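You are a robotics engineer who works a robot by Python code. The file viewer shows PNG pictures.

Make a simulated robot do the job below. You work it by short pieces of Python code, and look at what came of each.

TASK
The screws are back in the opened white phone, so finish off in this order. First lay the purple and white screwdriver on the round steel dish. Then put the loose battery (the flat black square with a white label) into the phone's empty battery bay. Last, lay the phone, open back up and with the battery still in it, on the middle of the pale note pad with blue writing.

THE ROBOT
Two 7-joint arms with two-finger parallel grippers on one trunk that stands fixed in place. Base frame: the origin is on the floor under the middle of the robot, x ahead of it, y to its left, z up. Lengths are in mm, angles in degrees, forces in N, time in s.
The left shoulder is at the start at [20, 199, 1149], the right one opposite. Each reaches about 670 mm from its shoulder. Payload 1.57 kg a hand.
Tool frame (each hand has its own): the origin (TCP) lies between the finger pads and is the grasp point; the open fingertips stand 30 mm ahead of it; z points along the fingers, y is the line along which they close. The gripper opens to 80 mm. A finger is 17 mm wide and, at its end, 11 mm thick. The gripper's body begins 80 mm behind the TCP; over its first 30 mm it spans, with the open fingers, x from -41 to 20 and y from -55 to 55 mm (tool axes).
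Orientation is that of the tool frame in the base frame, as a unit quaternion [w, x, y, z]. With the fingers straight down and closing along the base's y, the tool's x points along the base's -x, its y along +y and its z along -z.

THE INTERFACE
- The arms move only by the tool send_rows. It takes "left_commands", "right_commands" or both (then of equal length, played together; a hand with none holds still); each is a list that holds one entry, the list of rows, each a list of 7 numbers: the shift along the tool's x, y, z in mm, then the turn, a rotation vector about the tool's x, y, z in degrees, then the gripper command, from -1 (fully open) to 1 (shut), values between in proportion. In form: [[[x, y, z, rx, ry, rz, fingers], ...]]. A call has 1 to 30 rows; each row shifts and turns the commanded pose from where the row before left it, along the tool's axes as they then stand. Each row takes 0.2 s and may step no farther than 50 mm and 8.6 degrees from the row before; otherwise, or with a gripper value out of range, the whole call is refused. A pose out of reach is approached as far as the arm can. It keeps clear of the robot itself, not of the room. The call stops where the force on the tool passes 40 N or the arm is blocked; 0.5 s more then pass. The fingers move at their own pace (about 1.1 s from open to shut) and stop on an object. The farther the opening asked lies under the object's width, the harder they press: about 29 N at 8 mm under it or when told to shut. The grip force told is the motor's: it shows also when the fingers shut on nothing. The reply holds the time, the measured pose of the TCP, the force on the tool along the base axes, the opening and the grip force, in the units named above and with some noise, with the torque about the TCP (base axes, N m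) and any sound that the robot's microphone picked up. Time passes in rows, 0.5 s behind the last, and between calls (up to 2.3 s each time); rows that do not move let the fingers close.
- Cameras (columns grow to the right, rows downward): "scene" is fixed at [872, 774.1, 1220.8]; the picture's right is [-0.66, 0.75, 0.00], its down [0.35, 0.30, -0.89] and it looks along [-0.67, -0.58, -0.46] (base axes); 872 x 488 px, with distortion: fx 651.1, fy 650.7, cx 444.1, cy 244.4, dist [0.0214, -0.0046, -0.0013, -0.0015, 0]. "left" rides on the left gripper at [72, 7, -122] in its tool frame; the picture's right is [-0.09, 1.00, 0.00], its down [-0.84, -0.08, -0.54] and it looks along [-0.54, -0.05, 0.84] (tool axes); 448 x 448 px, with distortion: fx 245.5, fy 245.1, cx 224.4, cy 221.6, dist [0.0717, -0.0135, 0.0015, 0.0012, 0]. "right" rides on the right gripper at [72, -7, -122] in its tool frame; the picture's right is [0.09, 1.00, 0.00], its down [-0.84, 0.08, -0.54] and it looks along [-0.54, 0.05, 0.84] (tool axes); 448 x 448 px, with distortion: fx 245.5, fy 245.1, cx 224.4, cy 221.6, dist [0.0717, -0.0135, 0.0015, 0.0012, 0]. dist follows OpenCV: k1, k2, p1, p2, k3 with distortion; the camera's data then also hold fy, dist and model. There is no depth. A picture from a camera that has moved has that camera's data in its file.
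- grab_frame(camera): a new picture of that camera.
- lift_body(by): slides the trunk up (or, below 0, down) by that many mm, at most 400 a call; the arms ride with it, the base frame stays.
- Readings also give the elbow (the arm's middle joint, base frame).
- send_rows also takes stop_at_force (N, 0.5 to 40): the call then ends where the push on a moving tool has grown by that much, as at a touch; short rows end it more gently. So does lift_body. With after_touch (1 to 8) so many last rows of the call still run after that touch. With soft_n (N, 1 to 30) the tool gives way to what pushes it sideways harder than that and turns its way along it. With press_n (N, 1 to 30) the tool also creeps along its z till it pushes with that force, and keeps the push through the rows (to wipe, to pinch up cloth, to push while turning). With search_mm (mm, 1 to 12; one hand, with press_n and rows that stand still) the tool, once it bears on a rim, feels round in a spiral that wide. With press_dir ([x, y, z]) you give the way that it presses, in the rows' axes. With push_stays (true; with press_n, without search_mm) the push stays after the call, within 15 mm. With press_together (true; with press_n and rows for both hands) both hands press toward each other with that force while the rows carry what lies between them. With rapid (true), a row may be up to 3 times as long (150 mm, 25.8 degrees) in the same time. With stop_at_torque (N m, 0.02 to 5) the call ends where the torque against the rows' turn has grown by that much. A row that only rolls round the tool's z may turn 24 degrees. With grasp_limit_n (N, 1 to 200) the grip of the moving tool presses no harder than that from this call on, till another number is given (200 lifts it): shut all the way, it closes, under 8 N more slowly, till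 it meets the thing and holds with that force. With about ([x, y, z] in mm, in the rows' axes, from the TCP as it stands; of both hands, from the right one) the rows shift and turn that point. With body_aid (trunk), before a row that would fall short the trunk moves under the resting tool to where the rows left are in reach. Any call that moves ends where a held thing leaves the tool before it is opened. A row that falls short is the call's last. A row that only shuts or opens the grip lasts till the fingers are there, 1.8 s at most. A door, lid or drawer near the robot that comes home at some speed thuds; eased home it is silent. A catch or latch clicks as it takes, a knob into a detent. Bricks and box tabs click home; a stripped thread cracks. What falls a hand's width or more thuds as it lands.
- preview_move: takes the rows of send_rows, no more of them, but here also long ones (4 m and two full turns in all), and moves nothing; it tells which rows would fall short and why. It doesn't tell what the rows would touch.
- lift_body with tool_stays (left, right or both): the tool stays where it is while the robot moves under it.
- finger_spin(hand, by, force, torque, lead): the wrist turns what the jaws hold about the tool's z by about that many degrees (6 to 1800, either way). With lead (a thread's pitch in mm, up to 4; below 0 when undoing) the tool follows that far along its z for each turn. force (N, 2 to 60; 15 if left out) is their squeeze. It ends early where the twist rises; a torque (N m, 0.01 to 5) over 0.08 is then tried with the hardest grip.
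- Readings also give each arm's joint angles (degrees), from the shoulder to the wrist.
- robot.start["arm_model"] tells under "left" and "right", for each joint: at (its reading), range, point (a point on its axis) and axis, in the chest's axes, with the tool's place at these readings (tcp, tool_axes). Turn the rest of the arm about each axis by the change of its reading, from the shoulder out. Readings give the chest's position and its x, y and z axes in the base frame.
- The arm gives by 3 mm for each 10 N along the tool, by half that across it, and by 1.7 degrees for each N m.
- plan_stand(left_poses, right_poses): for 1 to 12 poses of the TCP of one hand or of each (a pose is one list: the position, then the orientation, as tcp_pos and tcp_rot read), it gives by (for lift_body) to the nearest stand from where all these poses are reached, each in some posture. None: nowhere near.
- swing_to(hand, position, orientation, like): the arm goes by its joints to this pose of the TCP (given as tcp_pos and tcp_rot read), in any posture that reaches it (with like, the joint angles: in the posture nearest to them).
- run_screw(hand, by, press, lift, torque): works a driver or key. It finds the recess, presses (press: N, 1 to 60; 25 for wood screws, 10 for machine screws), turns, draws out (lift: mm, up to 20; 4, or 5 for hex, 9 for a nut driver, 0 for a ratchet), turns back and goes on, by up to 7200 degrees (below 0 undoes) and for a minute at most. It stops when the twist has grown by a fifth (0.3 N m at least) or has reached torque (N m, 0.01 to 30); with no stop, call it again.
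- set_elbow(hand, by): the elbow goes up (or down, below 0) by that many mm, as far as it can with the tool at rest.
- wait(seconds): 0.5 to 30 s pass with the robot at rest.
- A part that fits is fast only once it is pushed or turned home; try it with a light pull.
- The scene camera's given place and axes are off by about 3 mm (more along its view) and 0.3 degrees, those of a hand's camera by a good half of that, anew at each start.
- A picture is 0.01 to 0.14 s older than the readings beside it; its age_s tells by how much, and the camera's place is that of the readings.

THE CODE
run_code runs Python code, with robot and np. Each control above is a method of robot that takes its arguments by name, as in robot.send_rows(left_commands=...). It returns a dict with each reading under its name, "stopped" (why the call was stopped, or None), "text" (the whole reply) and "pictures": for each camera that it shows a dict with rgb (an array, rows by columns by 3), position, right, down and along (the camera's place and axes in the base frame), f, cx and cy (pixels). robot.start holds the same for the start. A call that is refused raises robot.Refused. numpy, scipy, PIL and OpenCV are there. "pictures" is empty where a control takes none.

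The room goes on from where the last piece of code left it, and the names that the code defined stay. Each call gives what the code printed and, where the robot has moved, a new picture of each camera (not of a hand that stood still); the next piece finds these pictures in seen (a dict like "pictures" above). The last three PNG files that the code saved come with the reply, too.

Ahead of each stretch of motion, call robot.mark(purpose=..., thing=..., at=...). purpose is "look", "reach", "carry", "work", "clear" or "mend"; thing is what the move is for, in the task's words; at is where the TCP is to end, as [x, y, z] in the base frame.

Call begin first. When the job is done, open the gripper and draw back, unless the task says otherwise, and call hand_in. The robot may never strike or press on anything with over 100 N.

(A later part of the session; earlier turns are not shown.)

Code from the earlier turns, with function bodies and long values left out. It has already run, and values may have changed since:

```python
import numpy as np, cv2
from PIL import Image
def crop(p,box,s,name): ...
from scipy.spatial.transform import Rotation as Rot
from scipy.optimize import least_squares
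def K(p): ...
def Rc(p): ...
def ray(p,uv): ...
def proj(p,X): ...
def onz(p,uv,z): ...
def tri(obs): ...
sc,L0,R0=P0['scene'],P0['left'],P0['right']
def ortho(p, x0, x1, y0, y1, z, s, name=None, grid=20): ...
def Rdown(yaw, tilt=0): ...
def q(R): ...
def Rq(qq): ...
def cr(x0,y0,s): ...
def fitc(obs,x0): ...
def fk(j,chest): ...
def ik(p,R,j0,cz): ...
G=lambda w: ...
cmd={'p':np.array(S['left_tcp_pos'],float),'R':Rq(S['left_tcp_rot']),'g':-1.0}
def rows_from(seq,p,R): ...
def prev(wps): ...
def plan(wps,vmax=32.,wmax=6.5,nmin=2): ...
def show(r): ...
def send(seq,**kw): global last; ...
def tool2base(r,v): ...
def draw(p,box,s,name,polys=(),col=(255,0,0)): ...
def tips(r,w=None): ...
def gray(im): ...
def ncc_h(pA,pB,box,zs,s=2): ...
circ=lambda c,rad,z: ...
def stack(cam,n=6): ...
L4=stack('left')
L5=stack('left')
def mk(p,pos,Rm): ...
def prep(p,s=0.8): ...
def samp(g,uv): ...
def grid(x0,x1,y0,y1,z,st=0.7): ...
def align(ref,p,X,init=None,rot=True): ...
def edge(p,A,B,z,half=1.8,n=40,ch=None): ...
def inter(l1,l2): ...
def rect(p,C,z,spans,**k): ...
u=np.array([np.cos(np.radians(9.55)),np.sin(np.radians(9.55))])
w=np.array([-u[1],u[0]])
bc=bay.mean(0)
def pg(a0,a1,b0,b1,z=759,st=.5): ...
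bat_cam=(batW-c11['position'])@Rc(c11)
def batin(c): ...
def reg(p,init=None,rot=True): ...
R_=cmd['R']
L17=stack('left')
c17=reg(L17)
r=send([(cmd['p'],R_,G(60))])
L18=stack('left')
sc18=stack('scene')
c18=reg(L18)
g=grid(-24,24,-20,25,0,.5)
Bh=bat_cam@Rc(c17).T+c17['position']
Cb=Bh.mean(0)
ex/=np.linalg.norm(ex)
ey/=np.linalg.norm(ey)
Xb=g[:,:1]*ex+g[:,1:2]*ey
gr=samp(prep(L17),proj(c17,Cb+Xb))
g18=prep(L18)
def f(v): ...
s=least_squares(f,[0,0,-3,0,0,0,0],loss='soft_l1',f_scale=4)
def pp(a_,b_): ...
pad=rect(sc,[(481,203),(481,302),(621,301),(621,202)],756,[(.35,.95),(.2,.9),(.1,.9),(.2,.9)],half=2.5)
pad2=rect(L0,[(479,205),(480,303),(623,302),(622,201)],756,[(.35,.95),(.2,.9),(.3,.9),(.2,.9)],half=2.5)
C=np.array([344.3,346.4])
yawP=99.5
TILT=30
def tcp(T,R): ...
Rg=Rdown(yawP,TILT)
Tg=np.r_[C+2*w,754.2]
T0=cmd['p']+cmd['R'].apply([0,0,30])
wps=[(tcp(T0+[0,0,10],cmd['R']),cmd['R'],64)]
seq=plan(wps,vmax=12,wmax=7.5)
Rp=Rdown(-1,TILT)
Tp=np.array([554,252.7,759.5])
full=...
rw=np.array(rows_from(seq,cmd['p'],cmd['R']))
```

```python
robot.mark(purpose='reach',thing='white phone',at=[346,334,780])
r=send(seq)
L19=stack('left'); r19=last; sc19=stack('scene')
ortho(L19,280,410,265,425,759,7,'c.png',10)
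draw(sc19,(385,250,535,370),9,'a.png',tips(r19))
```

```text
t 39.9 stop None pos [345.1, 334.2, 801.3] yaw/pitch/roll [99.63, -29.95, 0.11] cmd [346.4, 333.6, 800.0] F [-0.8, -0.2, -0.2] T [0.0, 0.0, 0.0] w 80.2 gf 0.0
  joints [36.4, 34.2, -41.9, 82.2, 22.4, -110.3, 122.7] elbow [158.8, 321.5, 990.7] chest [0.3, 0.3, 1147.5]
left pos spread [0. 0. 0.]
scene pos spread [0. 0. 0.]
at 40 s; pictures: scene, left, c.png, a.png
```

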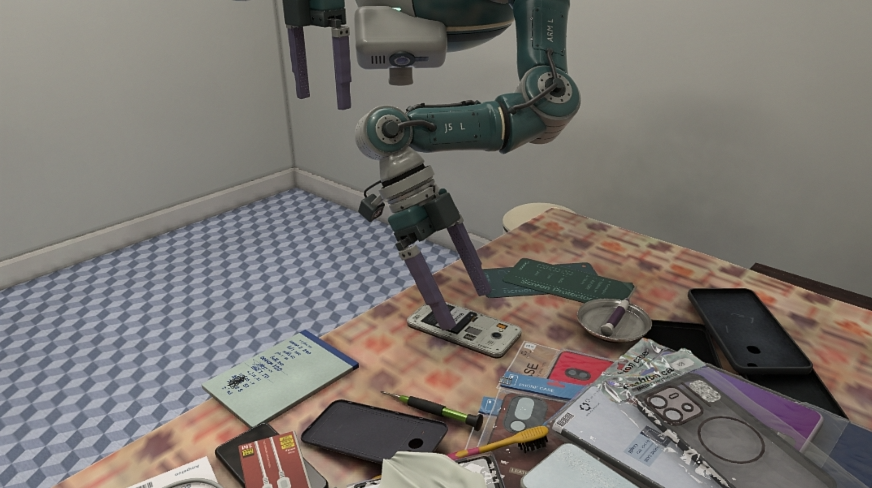

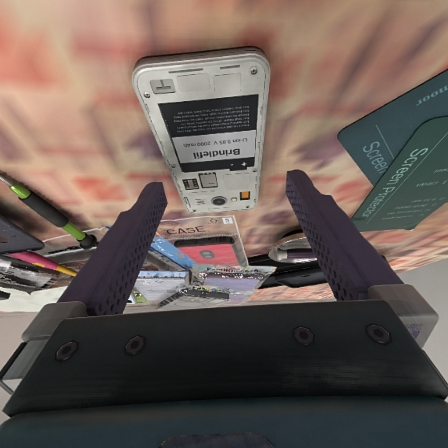

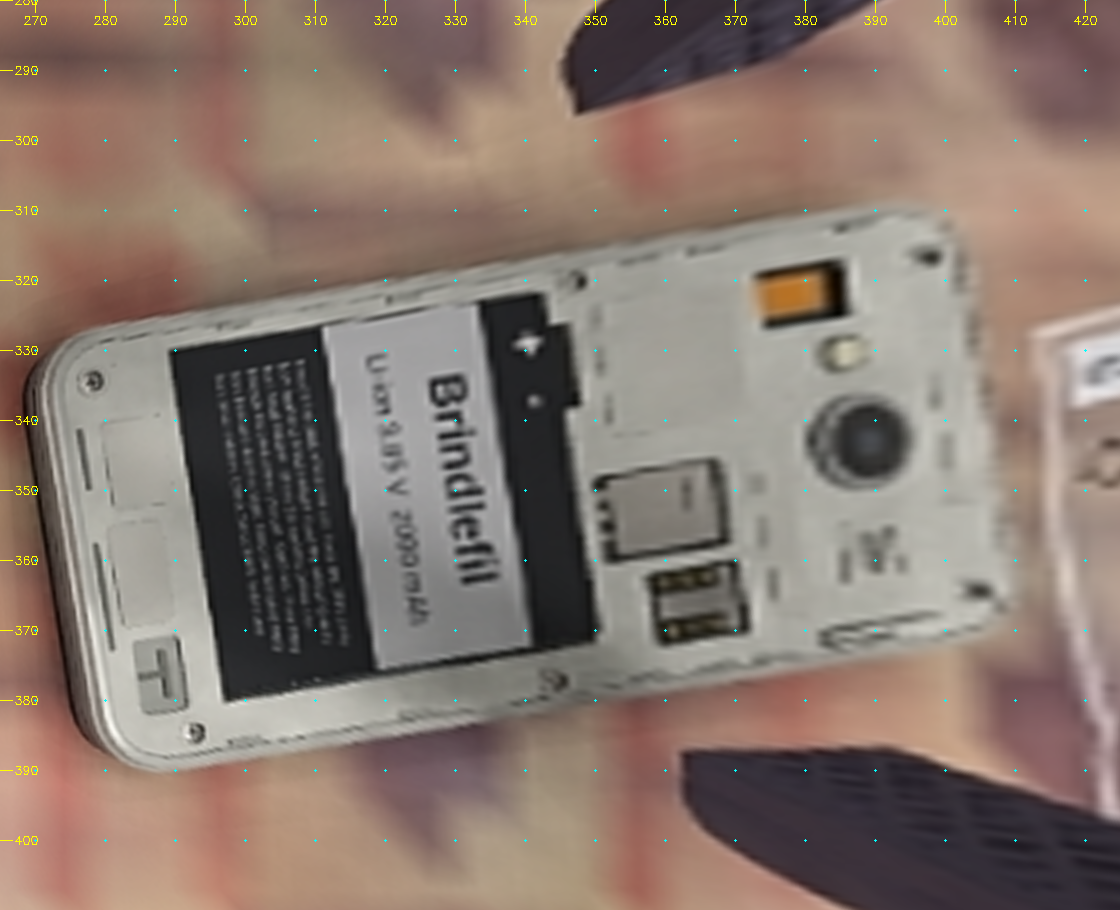

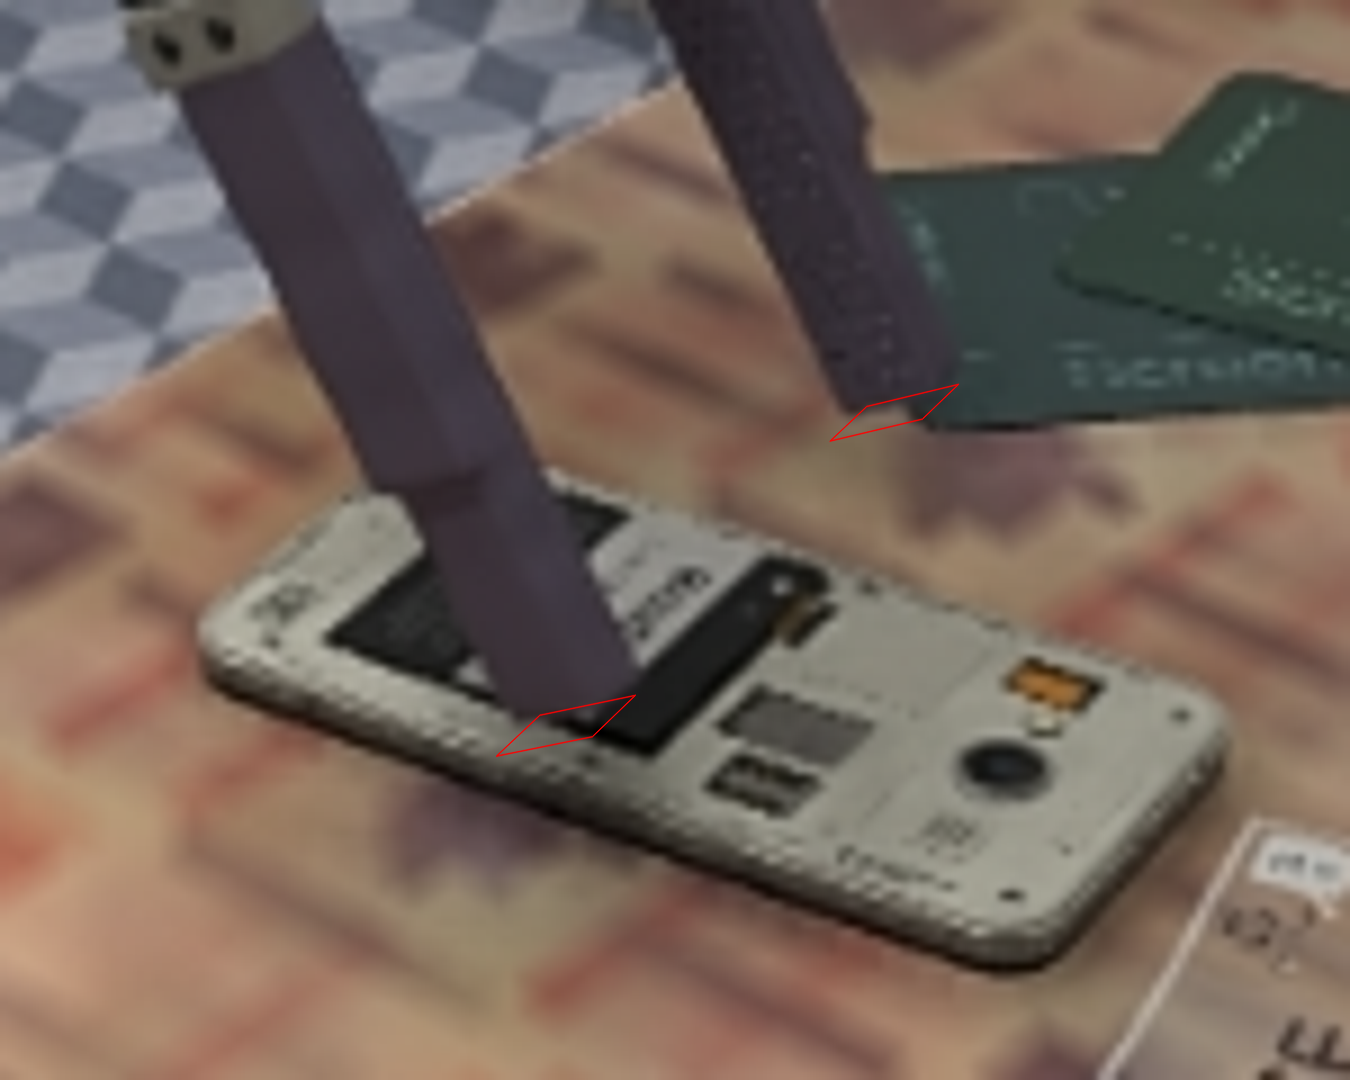

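```python
Xall=np.r_[pg(-30,-12,-42,86),pg(-12,26,-26,24),pg(-12,30,62,86)]
init=mk(L19,L19['position']+np.array([-4,4,0]),Rc(L19))
c19,v,e,e0=align(c18,L19,Xall,init=init,rot=False); c19,v,e,e0=align(c18,L19,Xall,init=c19)
print(c19['position']-L19['position'],np.degrees(Rot.from_matrix(Rc(c19)@Rc(L19).T).as_rotvec()),e,e0)
tipc=(np.array([[343,292.5,759],[332.7,353.8,759]])-c18['position'])@Rc(c18)
def tipin(c):
    T=tipc@Rc(c).T+c['position']; m=T.mean(0); e=T[1]-T[0]
    print('low corner: across %.1f along %.1f z %s yaw %.1f'%((m[:2]-C)@u,(m[:2]-C)@w,T[:,2],np.degrees(np.arctan2(-e[0],e[1])))); return m
m19=tipin(c19)
print('by readings',tool2base(r19,[8.5,0,30]),m19)
ortho(c19,280,410,265,425,759,7,'c.png',10);
```

```text
[-0.09  2.99  0.63] [0.07 1.02 0.67] 14.516092321103761 22.51369148082178
low corner: across -5.0 along -3.8 z [772.14 773.12] yaw 100.3
by readings [343.77 341.7  771.06] [340.04 341.83 772.63]
at 40 s; pictures: c.png
```

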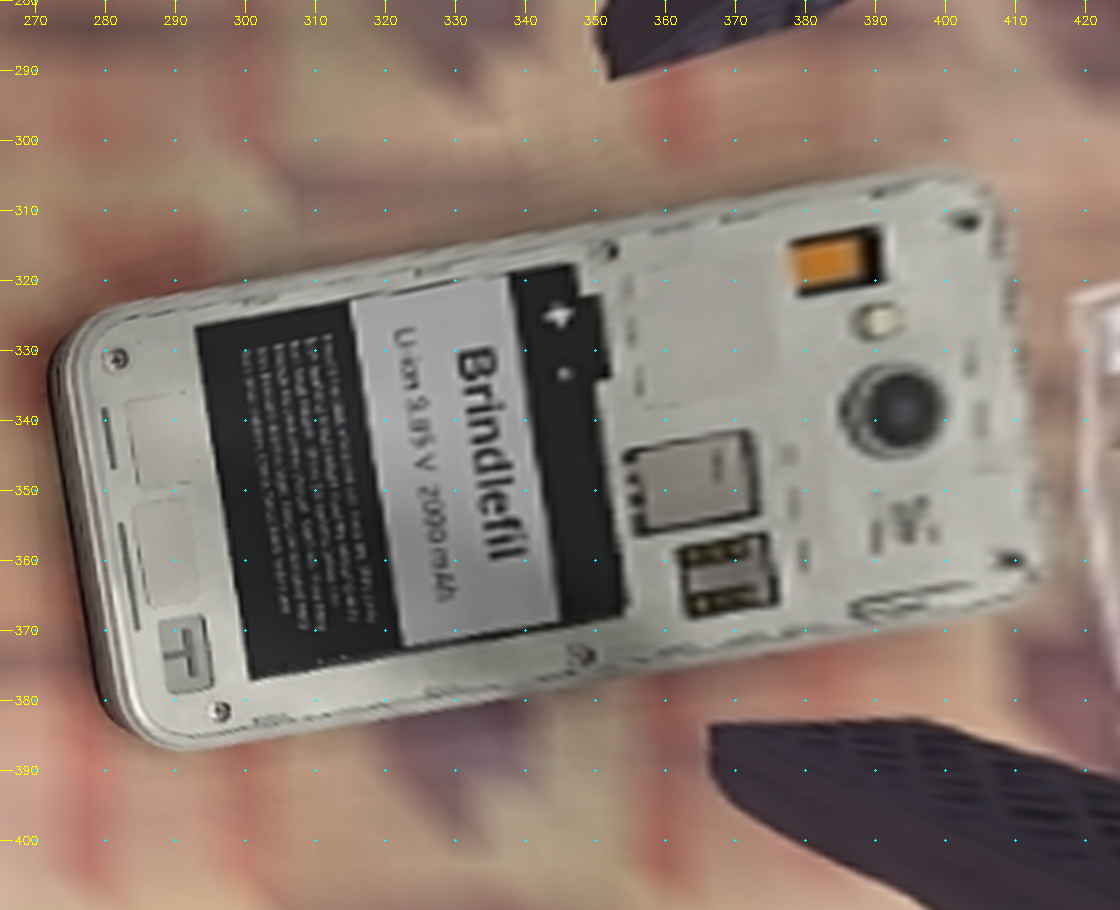

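```python
Rg=Rdown(99.2,TILT); p0=cmd['p'].copy(); xy=p0[:2]+4.5*u-0.5*w
seq=[(np.r_[p0[:2]+(xy-p0[:2])*k,z],Rg,-1.0) for k,z in ((.5,797),(.9,793),(1,789),(1,785),(1,782),(1,780.3),(1,779.5))]
r=send(seq,stop_at_force=3)
L20=stack('left'); r20=last; sc20=stack('scene')
init=mk(L20,L20['position']+(c19['position']-L19['position']),Rc(c19)@Rc(L19).T@Rc(L20))
c20,v,e,e0=align(c18,L20,Xall,init=init,rot=False); c20,v,e,e0=align(c18,L20,Xall,init=c20); print(e,e0); tipin(c20)
draw(sc20,(385,260,535,370),9,'a.png')
draw(L20,(110,60,340,260),6,'b.png')
```

```text
t 41.6 stop None pos [350.0, 334.1, 781.4] yaw/pitch/roll [99.37, -29.85, 0.1] cmd [351.0, 333.8, 779.5] F [-0.1, 0.1, 0.1] T [-0.01, -0.05, 0.02] w 80.2 gf 0.0
  joints [36.3, 32.0, -42.9, 76.3, 20.8, -105.5, 122.1] elbow [161.2, 308.9, 986.0] chest [0.3, 0.4, 1147.5]
left pos spread [0. 0. 0.]
scene pos spread [0. 0. 0.]
15.697951779574774 22.51369148082178
low corner: across -0.3 along -4.7 z [751.67 752.75] yaw 100.1
at 42 s; pictures: scene, left, a.png, b.png
```

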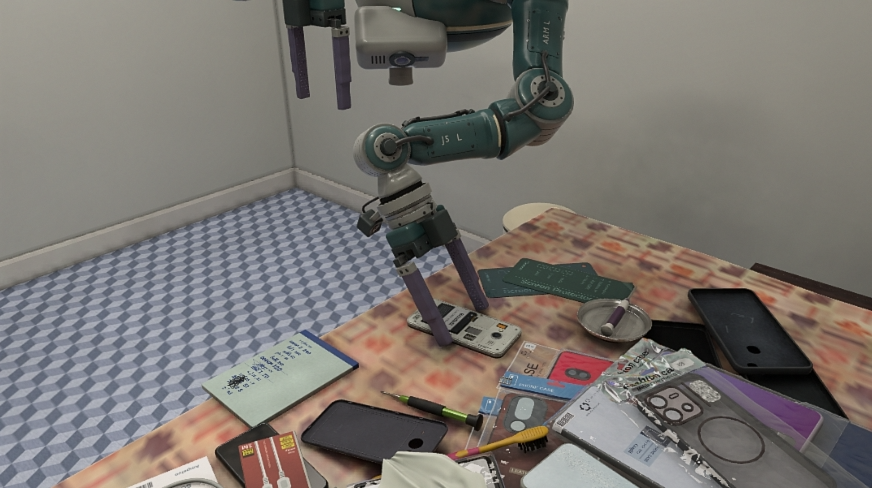

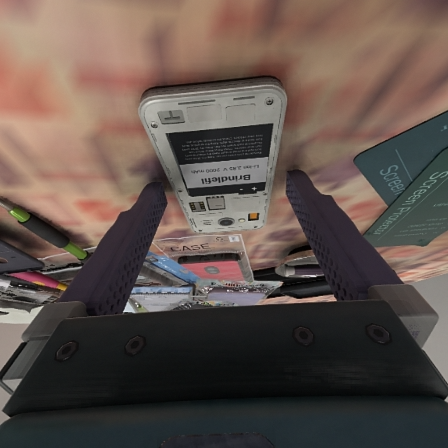

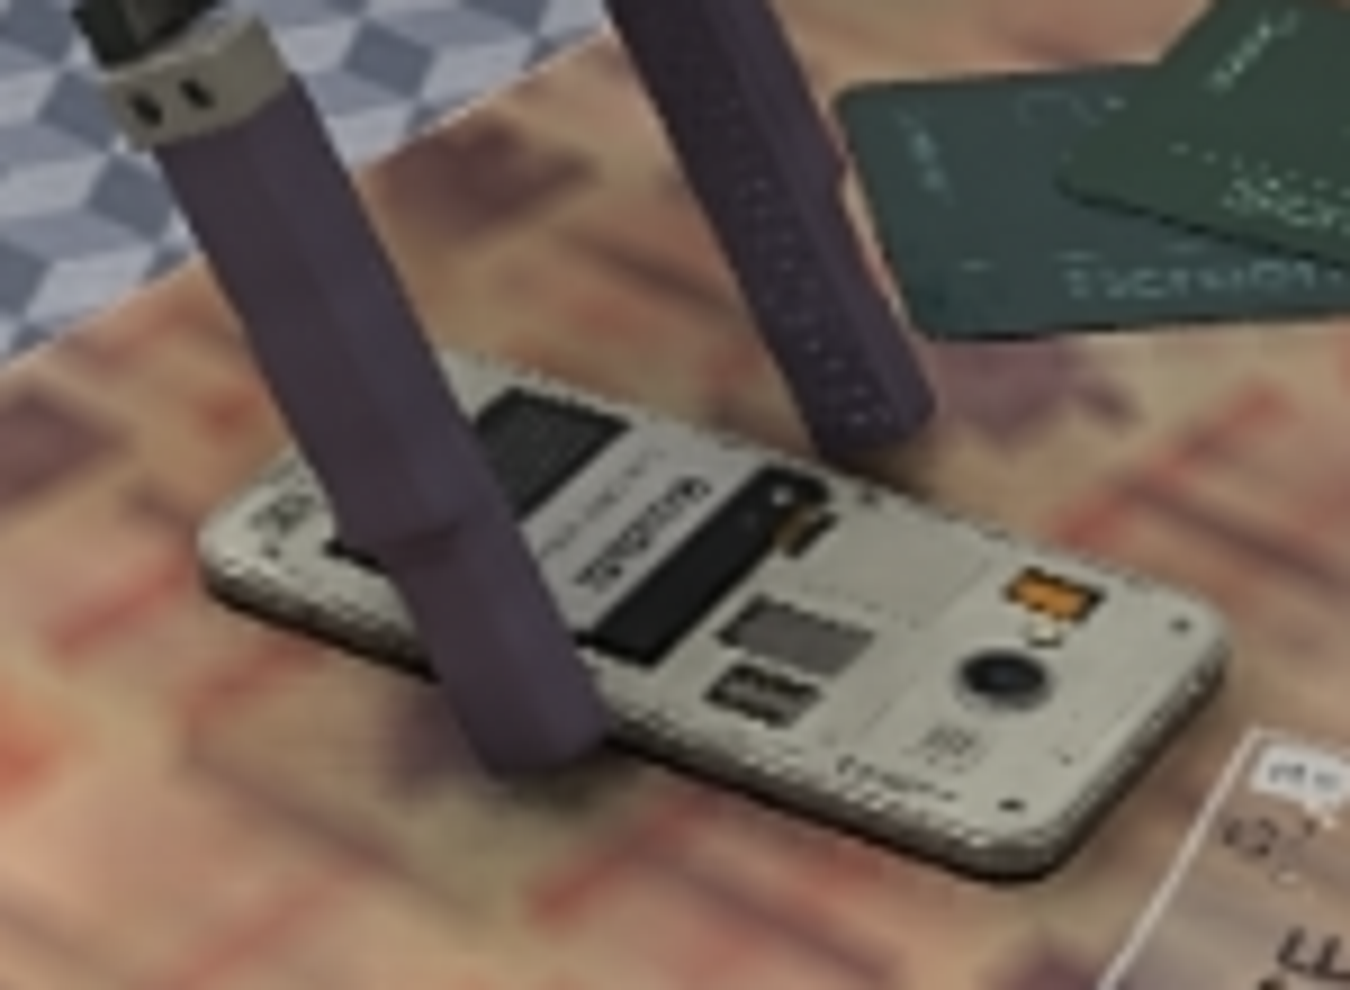

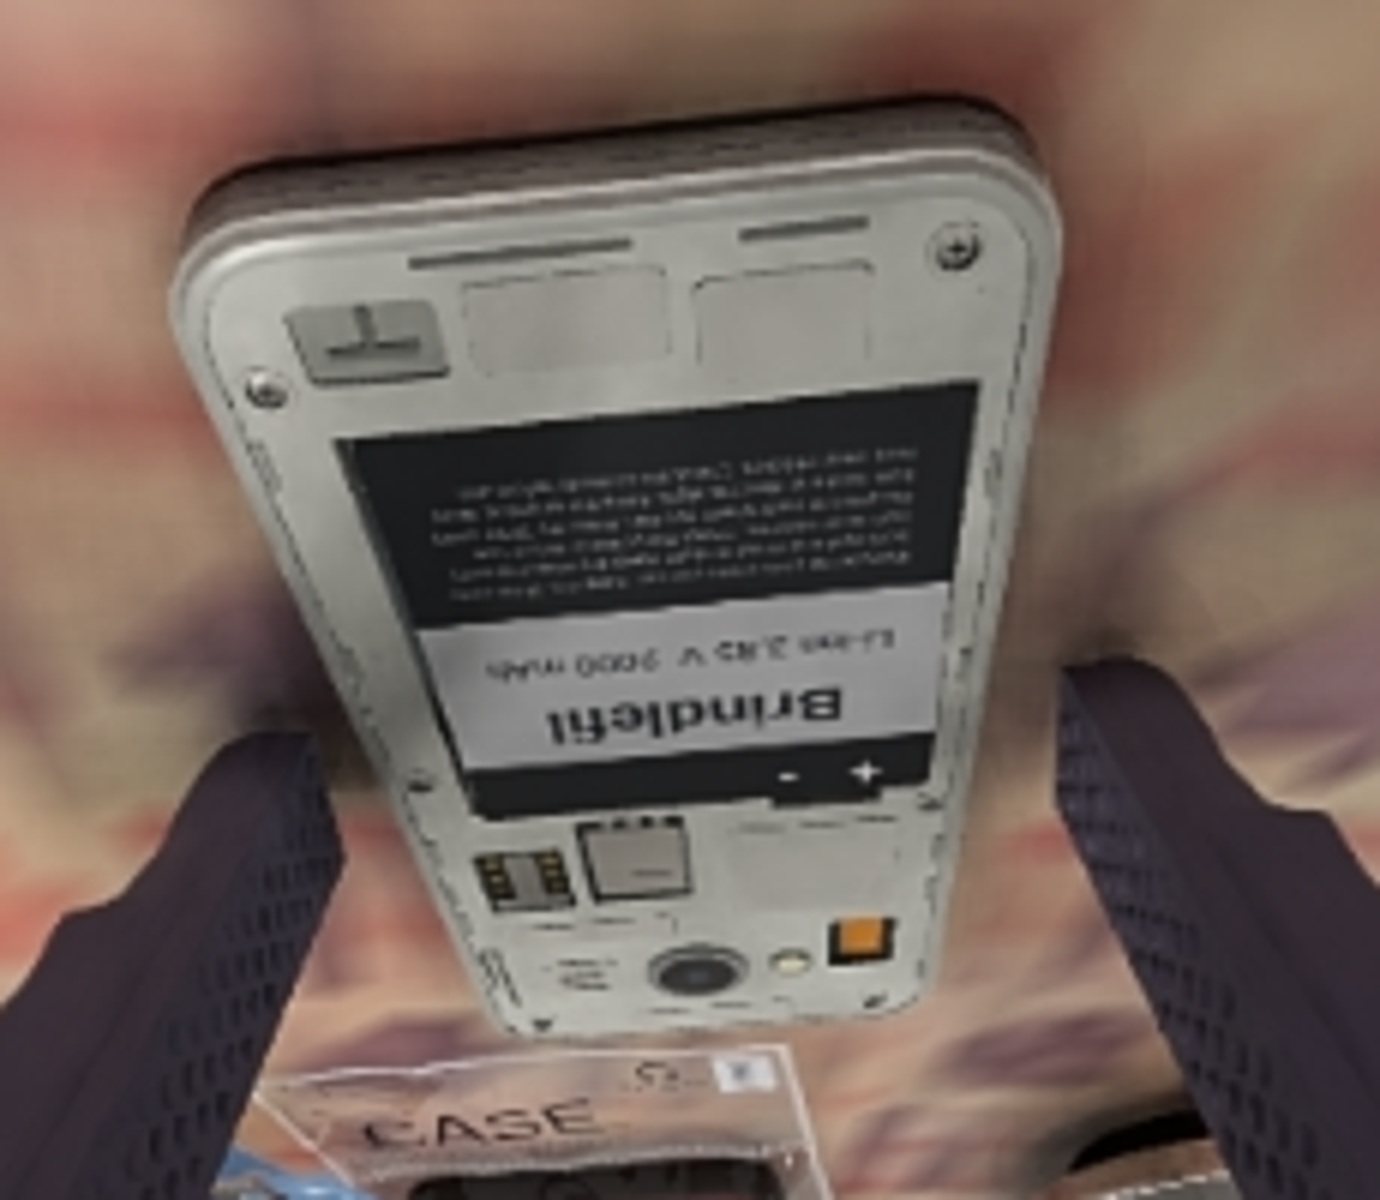

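```python
pg0=cmd['p']+[0,0,-0.8]
r=send([(pg0,Rg,G(72)),(pg0,Rg,G(48))],grasp_limit_n=26)
L21=stack('left',4); r21=last
if r['left_grip_force']>15 and 58<r['left_width']<68:
    robot.mark(purpose='carry',thing='white phone',at=[539,253,785])
    r=send([(pg0+[0,0,dz],Rg,G(48)) for dz in (1.5,4,7.5,11)])
    L22=stack('left',4); r22=last; sc22=stack('scene',4)
    A=[]
    for p in (L21,L22):
        draw(p,(120,60,320,260),4,'b.png'); A.append(np.array(Image.open('b.png')))
    Image.fromarray(np.hstack(A)).save('b.png')
    draw(sc22,(385,260,535,370),9,'a.png')
```

```text
t 42.7 stop None pos [349.8, 334.9, 781.2] yaw/pitch/roll [99.47, -29.87, 0.08] cmd [351.0, 333.8, 778.7] F [-0.8, -0.2, 0.0] T [0.0, -0.01, -0.03] w 65.8 gf 25.7
  joints [36.3, 31.8, -43.0, 75.9, 20.7, -105.2, 122.1] elbow [161.2, 308.9, 986.0] chest [0.3, 0.4, 1147.5]
left pos spread [0. 0. 0.]
t 44.0 stop None pos [350.1, 334.8, 791.9] yaw/pitch/roll [99.47, -29.87, 0.08] cmd [351.0, 333.8, 789.7] F [0.2, -0.3, -0.4] T [-0.03, 0.01, -0.02] w 65.6 gf 25.7
  joints [37.5, 33.3, -44.2, 78.2, 22.8, -107.0, 123.0] elbow [162.8, 313.1, 991.4] chest [0.2, 0.3, 1148.0]
left pos spread [0. 0. 0.]
scene pos spread [0. 0. 0.]
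at 44 s; pictures: scene, left, b.png, a.png
```

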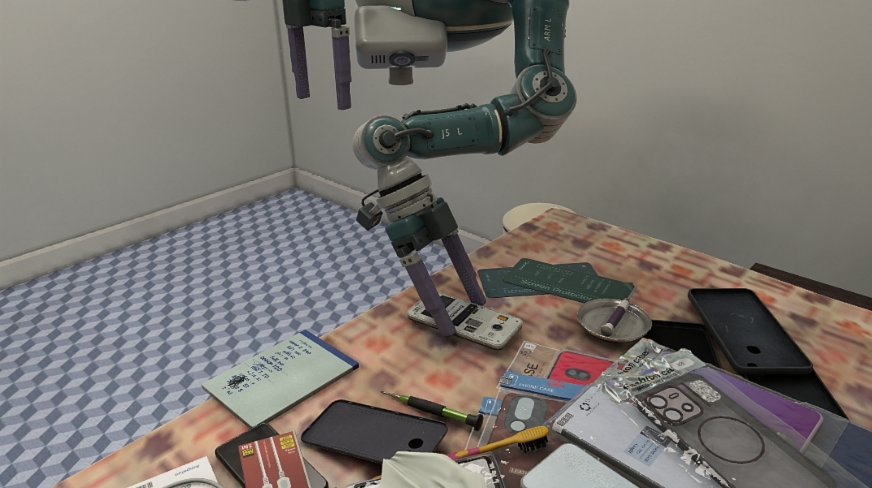

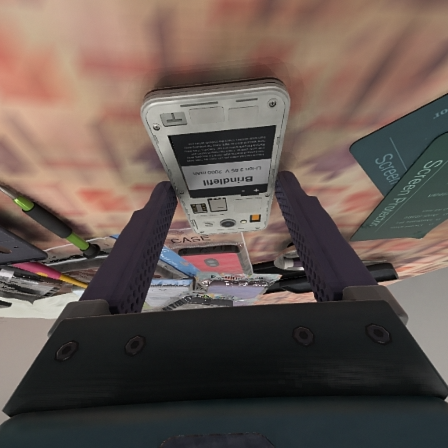

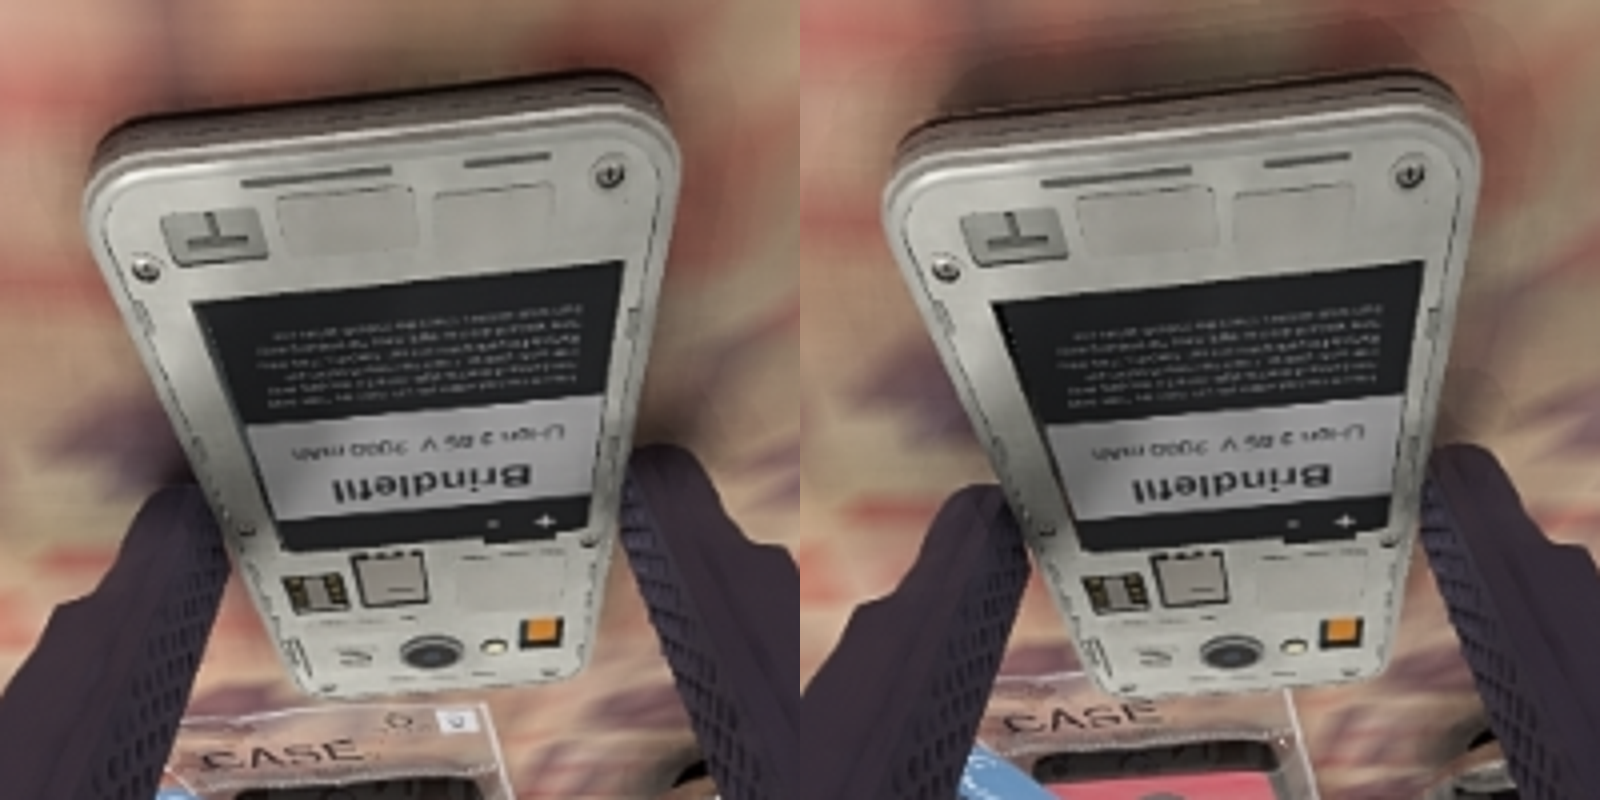

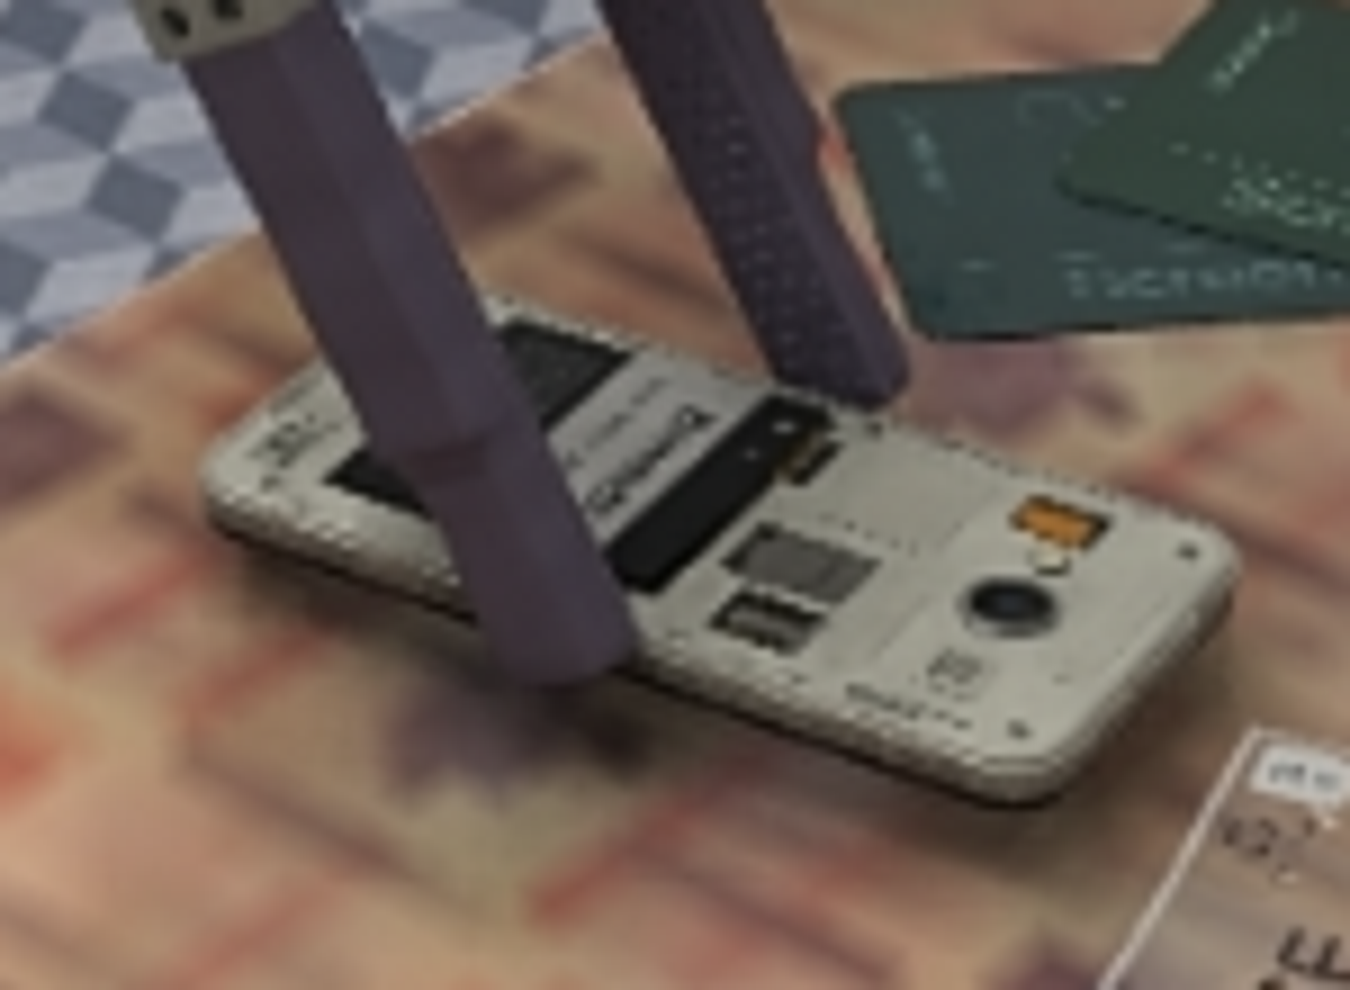

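```python
Cp=np.array([553.2,252.5]); yawE=-1.2
def ph_pose(c,yaw,z):
    h=np.array([np.cos(np.radians(yaw)),np.sin(np.radians(yaw))]); return (np.r_[np.array(c)-12.3*h,z],Rdown(yaw,TILT),48)
C0=cmd['p'][:2]+12.3*np.array([np.cos(np.radians(99.2)),np.sin(np.radians(99.2))])
wps=[ph_pose(C0+(Cp-C0)*k,99.2+(yawE-99.2)*ky,z) for k,ky,z in ((.04,.03,801),(.2,.2,810),(.5,.52,811),(.85,.9,807),(1,1,796))]
seq=plan(wps,vmax=20,wmax=6.5); print(len(seq))
pv=robot.preview_move(left_commands=[rows_from(seq+[(seq[-1][0]-[0,0,16],seq[-1][1],0)],cmd['p'],cmd['R'])])['text']; print(pv)
if 'every row' in pv:
    r=send(seq)
    L23=stack('left'); r23=last; sc23=stack('scene')
    draw(sc23,(190,290,390,440),7,'a.png')
    draw(L23,(80,30,360,290),5,'b.png')
```

```text
18
every row is in reach
t 48.0 stop None pos [541.8, 252.7, 798.5] yaw/pitch/roll [-1.27, -29.91, -0.14] cmd [540.9, 252.8, 796.0] F [0.7, 0.0, -0.4] T [0.07, 0.02, 0.0] w 65.6 gf 25.6
  joints [58.3, 22.5, -56.9, 37.6, 51.6, -48.7, 11.3] elbow [224.7, 269.2, 1037.0] chest [-0.0, -1.7, 1147.7]
left pos spread [0. 0. 0.]
scene pos spread [0. 0. 0.]
at 48 s; pictures: scene, left, a.png, b.png
```

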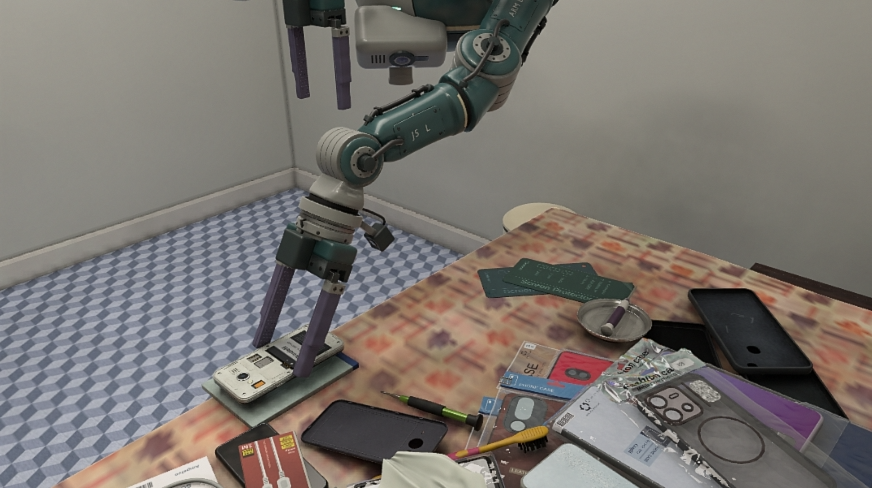

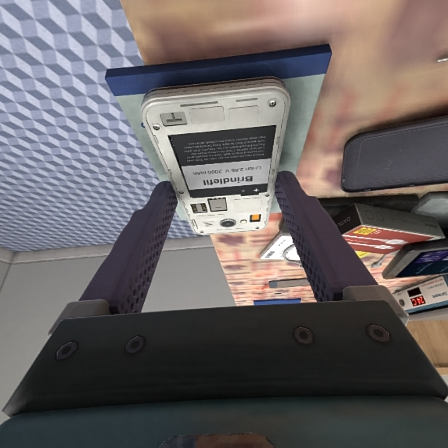

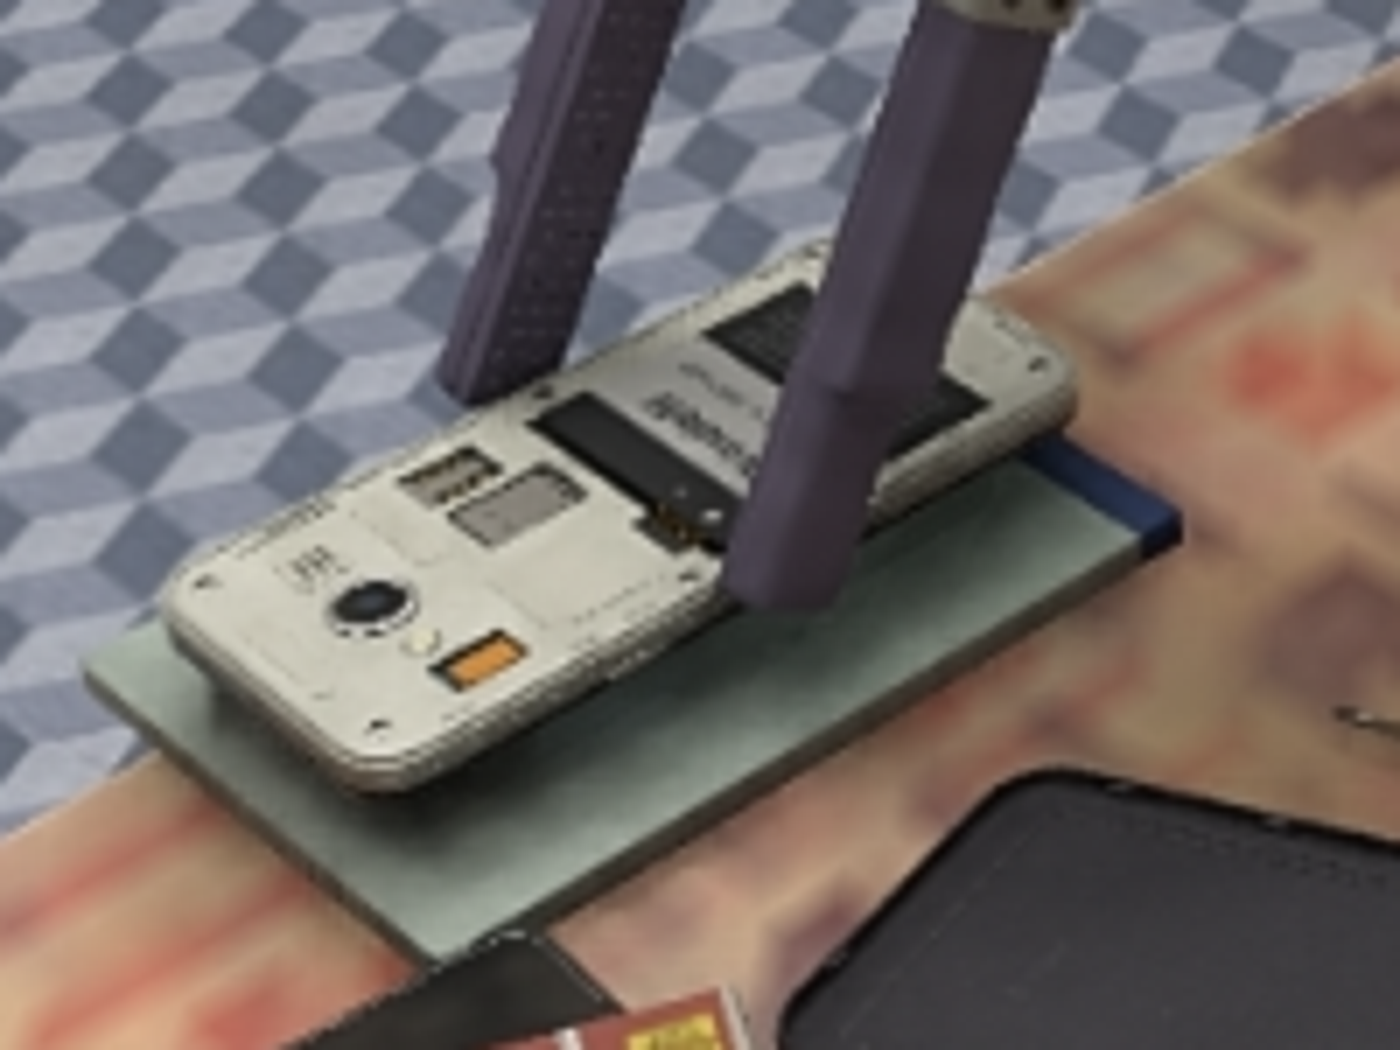

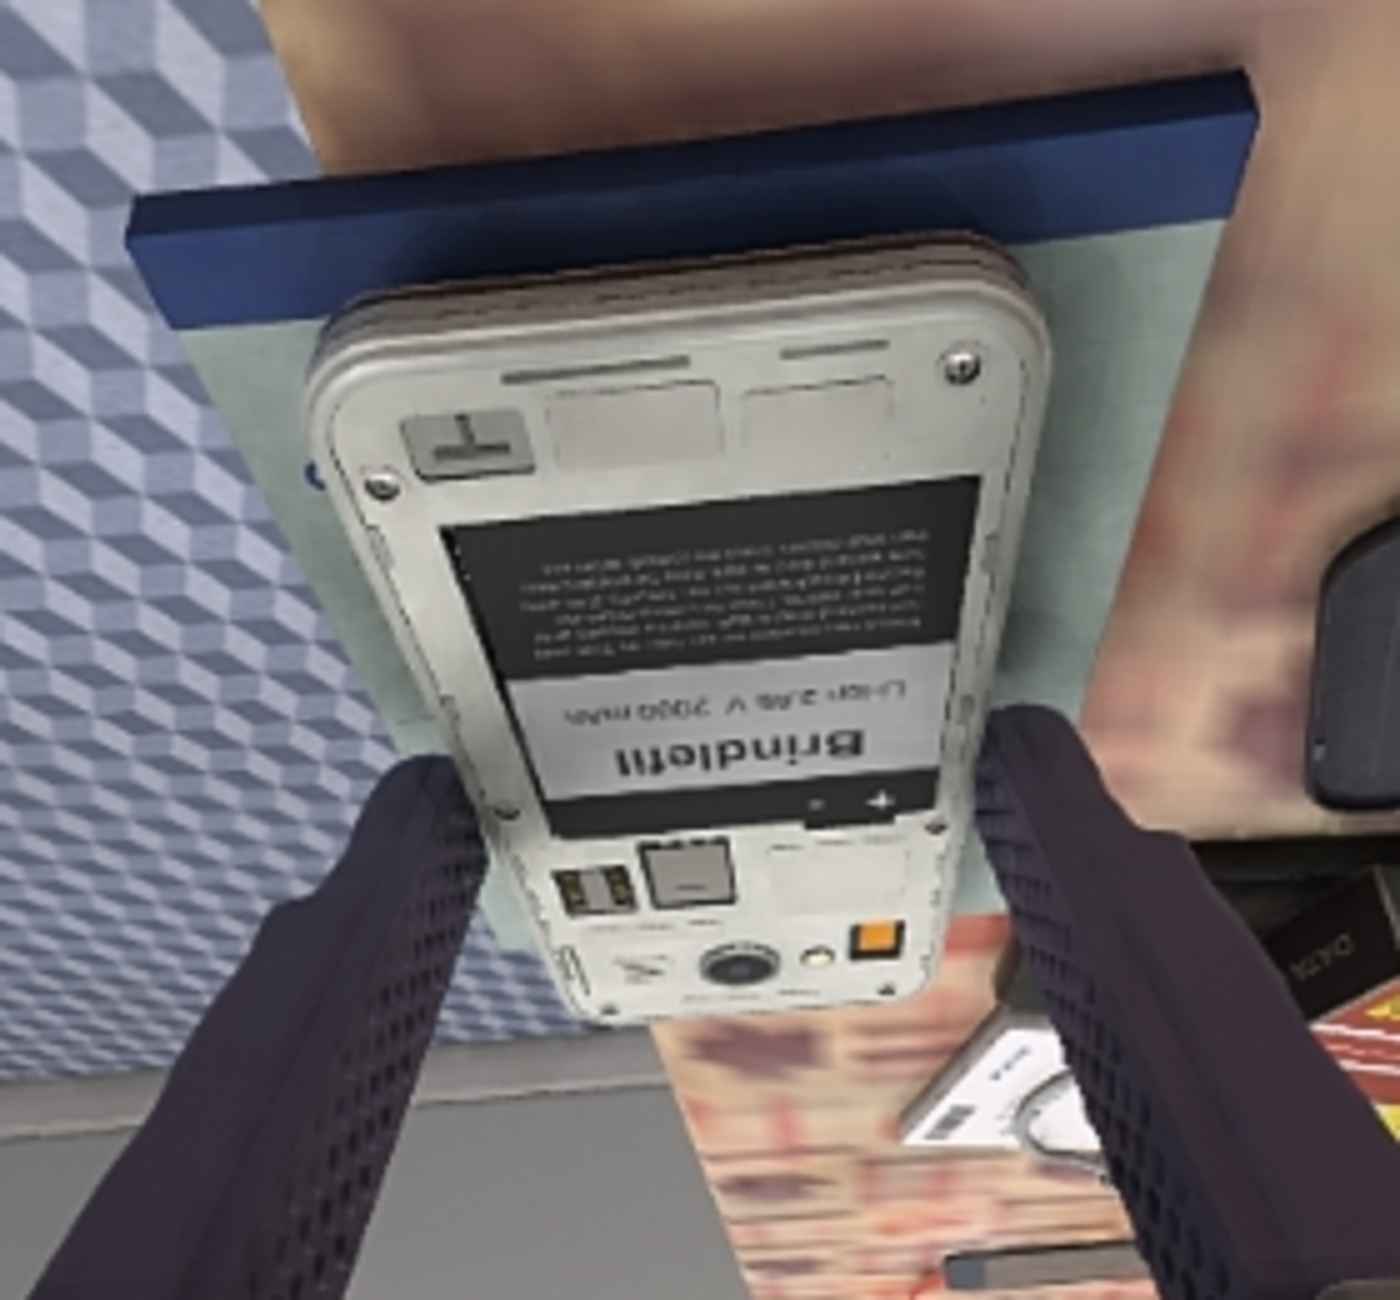

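```python
a=cr(190,290,7); b=cr(80,30,5)
scr=[tri([(sc23,a(*s_)),(L23,b(*l_))])[0] for s_,l_ in (((812,253),(381,486)),((1038,364),(961,366)),((378,724),(887,989)),((205,582),(609,1009)))]
print(np.array(scr))
pc=[tri([(sc,cr(195,320,8)(*s_)),(L23,b(*l_))])[0] for s_,l_ in (((882,76),(125,240)),((1310,348),(1259,112)),((52,520),(503,948)))]
print(np.array(pc))
# screws in the phone's own frame
sp=np.array([[381.0,297.4],[330.6,282.2],[311.4,403.0],[359.6,410.7]]); print('screw mean vs centre',(sp.mean(0)-C)@u,(sp.mean(0)-C)@w)
print('screw mean',np.mean(scr,0),'pad centre',(pc[1]+pc[2])/2)
```

```text
[[494.32 226.33 777.93]
 [489.4  278.04 777.03]
 [611.02 273.77 776.51]
 [609.54 225.5  776.59]]
[[482.54 206.43 758.1 ]
 [484.55 305.05 757.14]
 [621.19 203.   755.94]]
screw mean vs centre 1.6506639739415518 1.674345676714171
screw mean [551.07 250.91 777.02] pad centre [552.87 254.03 756.54]
at 48 s; pictures: none, as the robot has not moved
```

```python
p0=cmd['p'].copy(); Rp=cmd['R']; dxy=np.array([3.0,1.2])
seq=[(np.r_[p0[:2]+dxy*k,z],Rp,G(48)) for k,z in ((.5,793.5),(.9,790.5),(1,788),(1,786.5),(1,785.3),(1,784.3),(1,783.3),(1,782.3),(1,781.3),(1,780.3))]
pv=robot.preview_move(left_commands=[rows_from(seq,cmd['p'],cmd['R'])])['text']; print(pv)
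if 'every row' in pv:
    r=send(seq,stop_at_force=2.5)
    L24=stack('left'); r24=last; sc24=stack('scene')
    draw(sc24,(190,290,390,440),7,'a.png')
    draw(L24,(80,30,360,290),5,'b.png')
```

```text
every row is in reach
t 50.1 stop stopped in row 8 (left hand): the force on the tool changed by as much as was asked; the commanded pose now lies on the row's line, as far along as the tool got pos [542.4, 253.4, 786.5] yaw/pitch/roll [-1.17, -29.91, -0.04] cmd [542.4, 253.4, 786.5] F [-0.9, -0.5, 0.9] T [-0.02, 0.01, 0.01] w 65.6 gf 25.3
  joints [59.4, 18.2, -55.8, 27.4, 53.7, -44.7, 5.1] elbow [230.1, 255.0, 1041.6] chest [0.1, -1.6, 1147.6]
left pos spread [0. 0. 0.]
scene pos spread [0. 0. 0.]
at 50 s; pictures: scene, left, a.png, b.png
```

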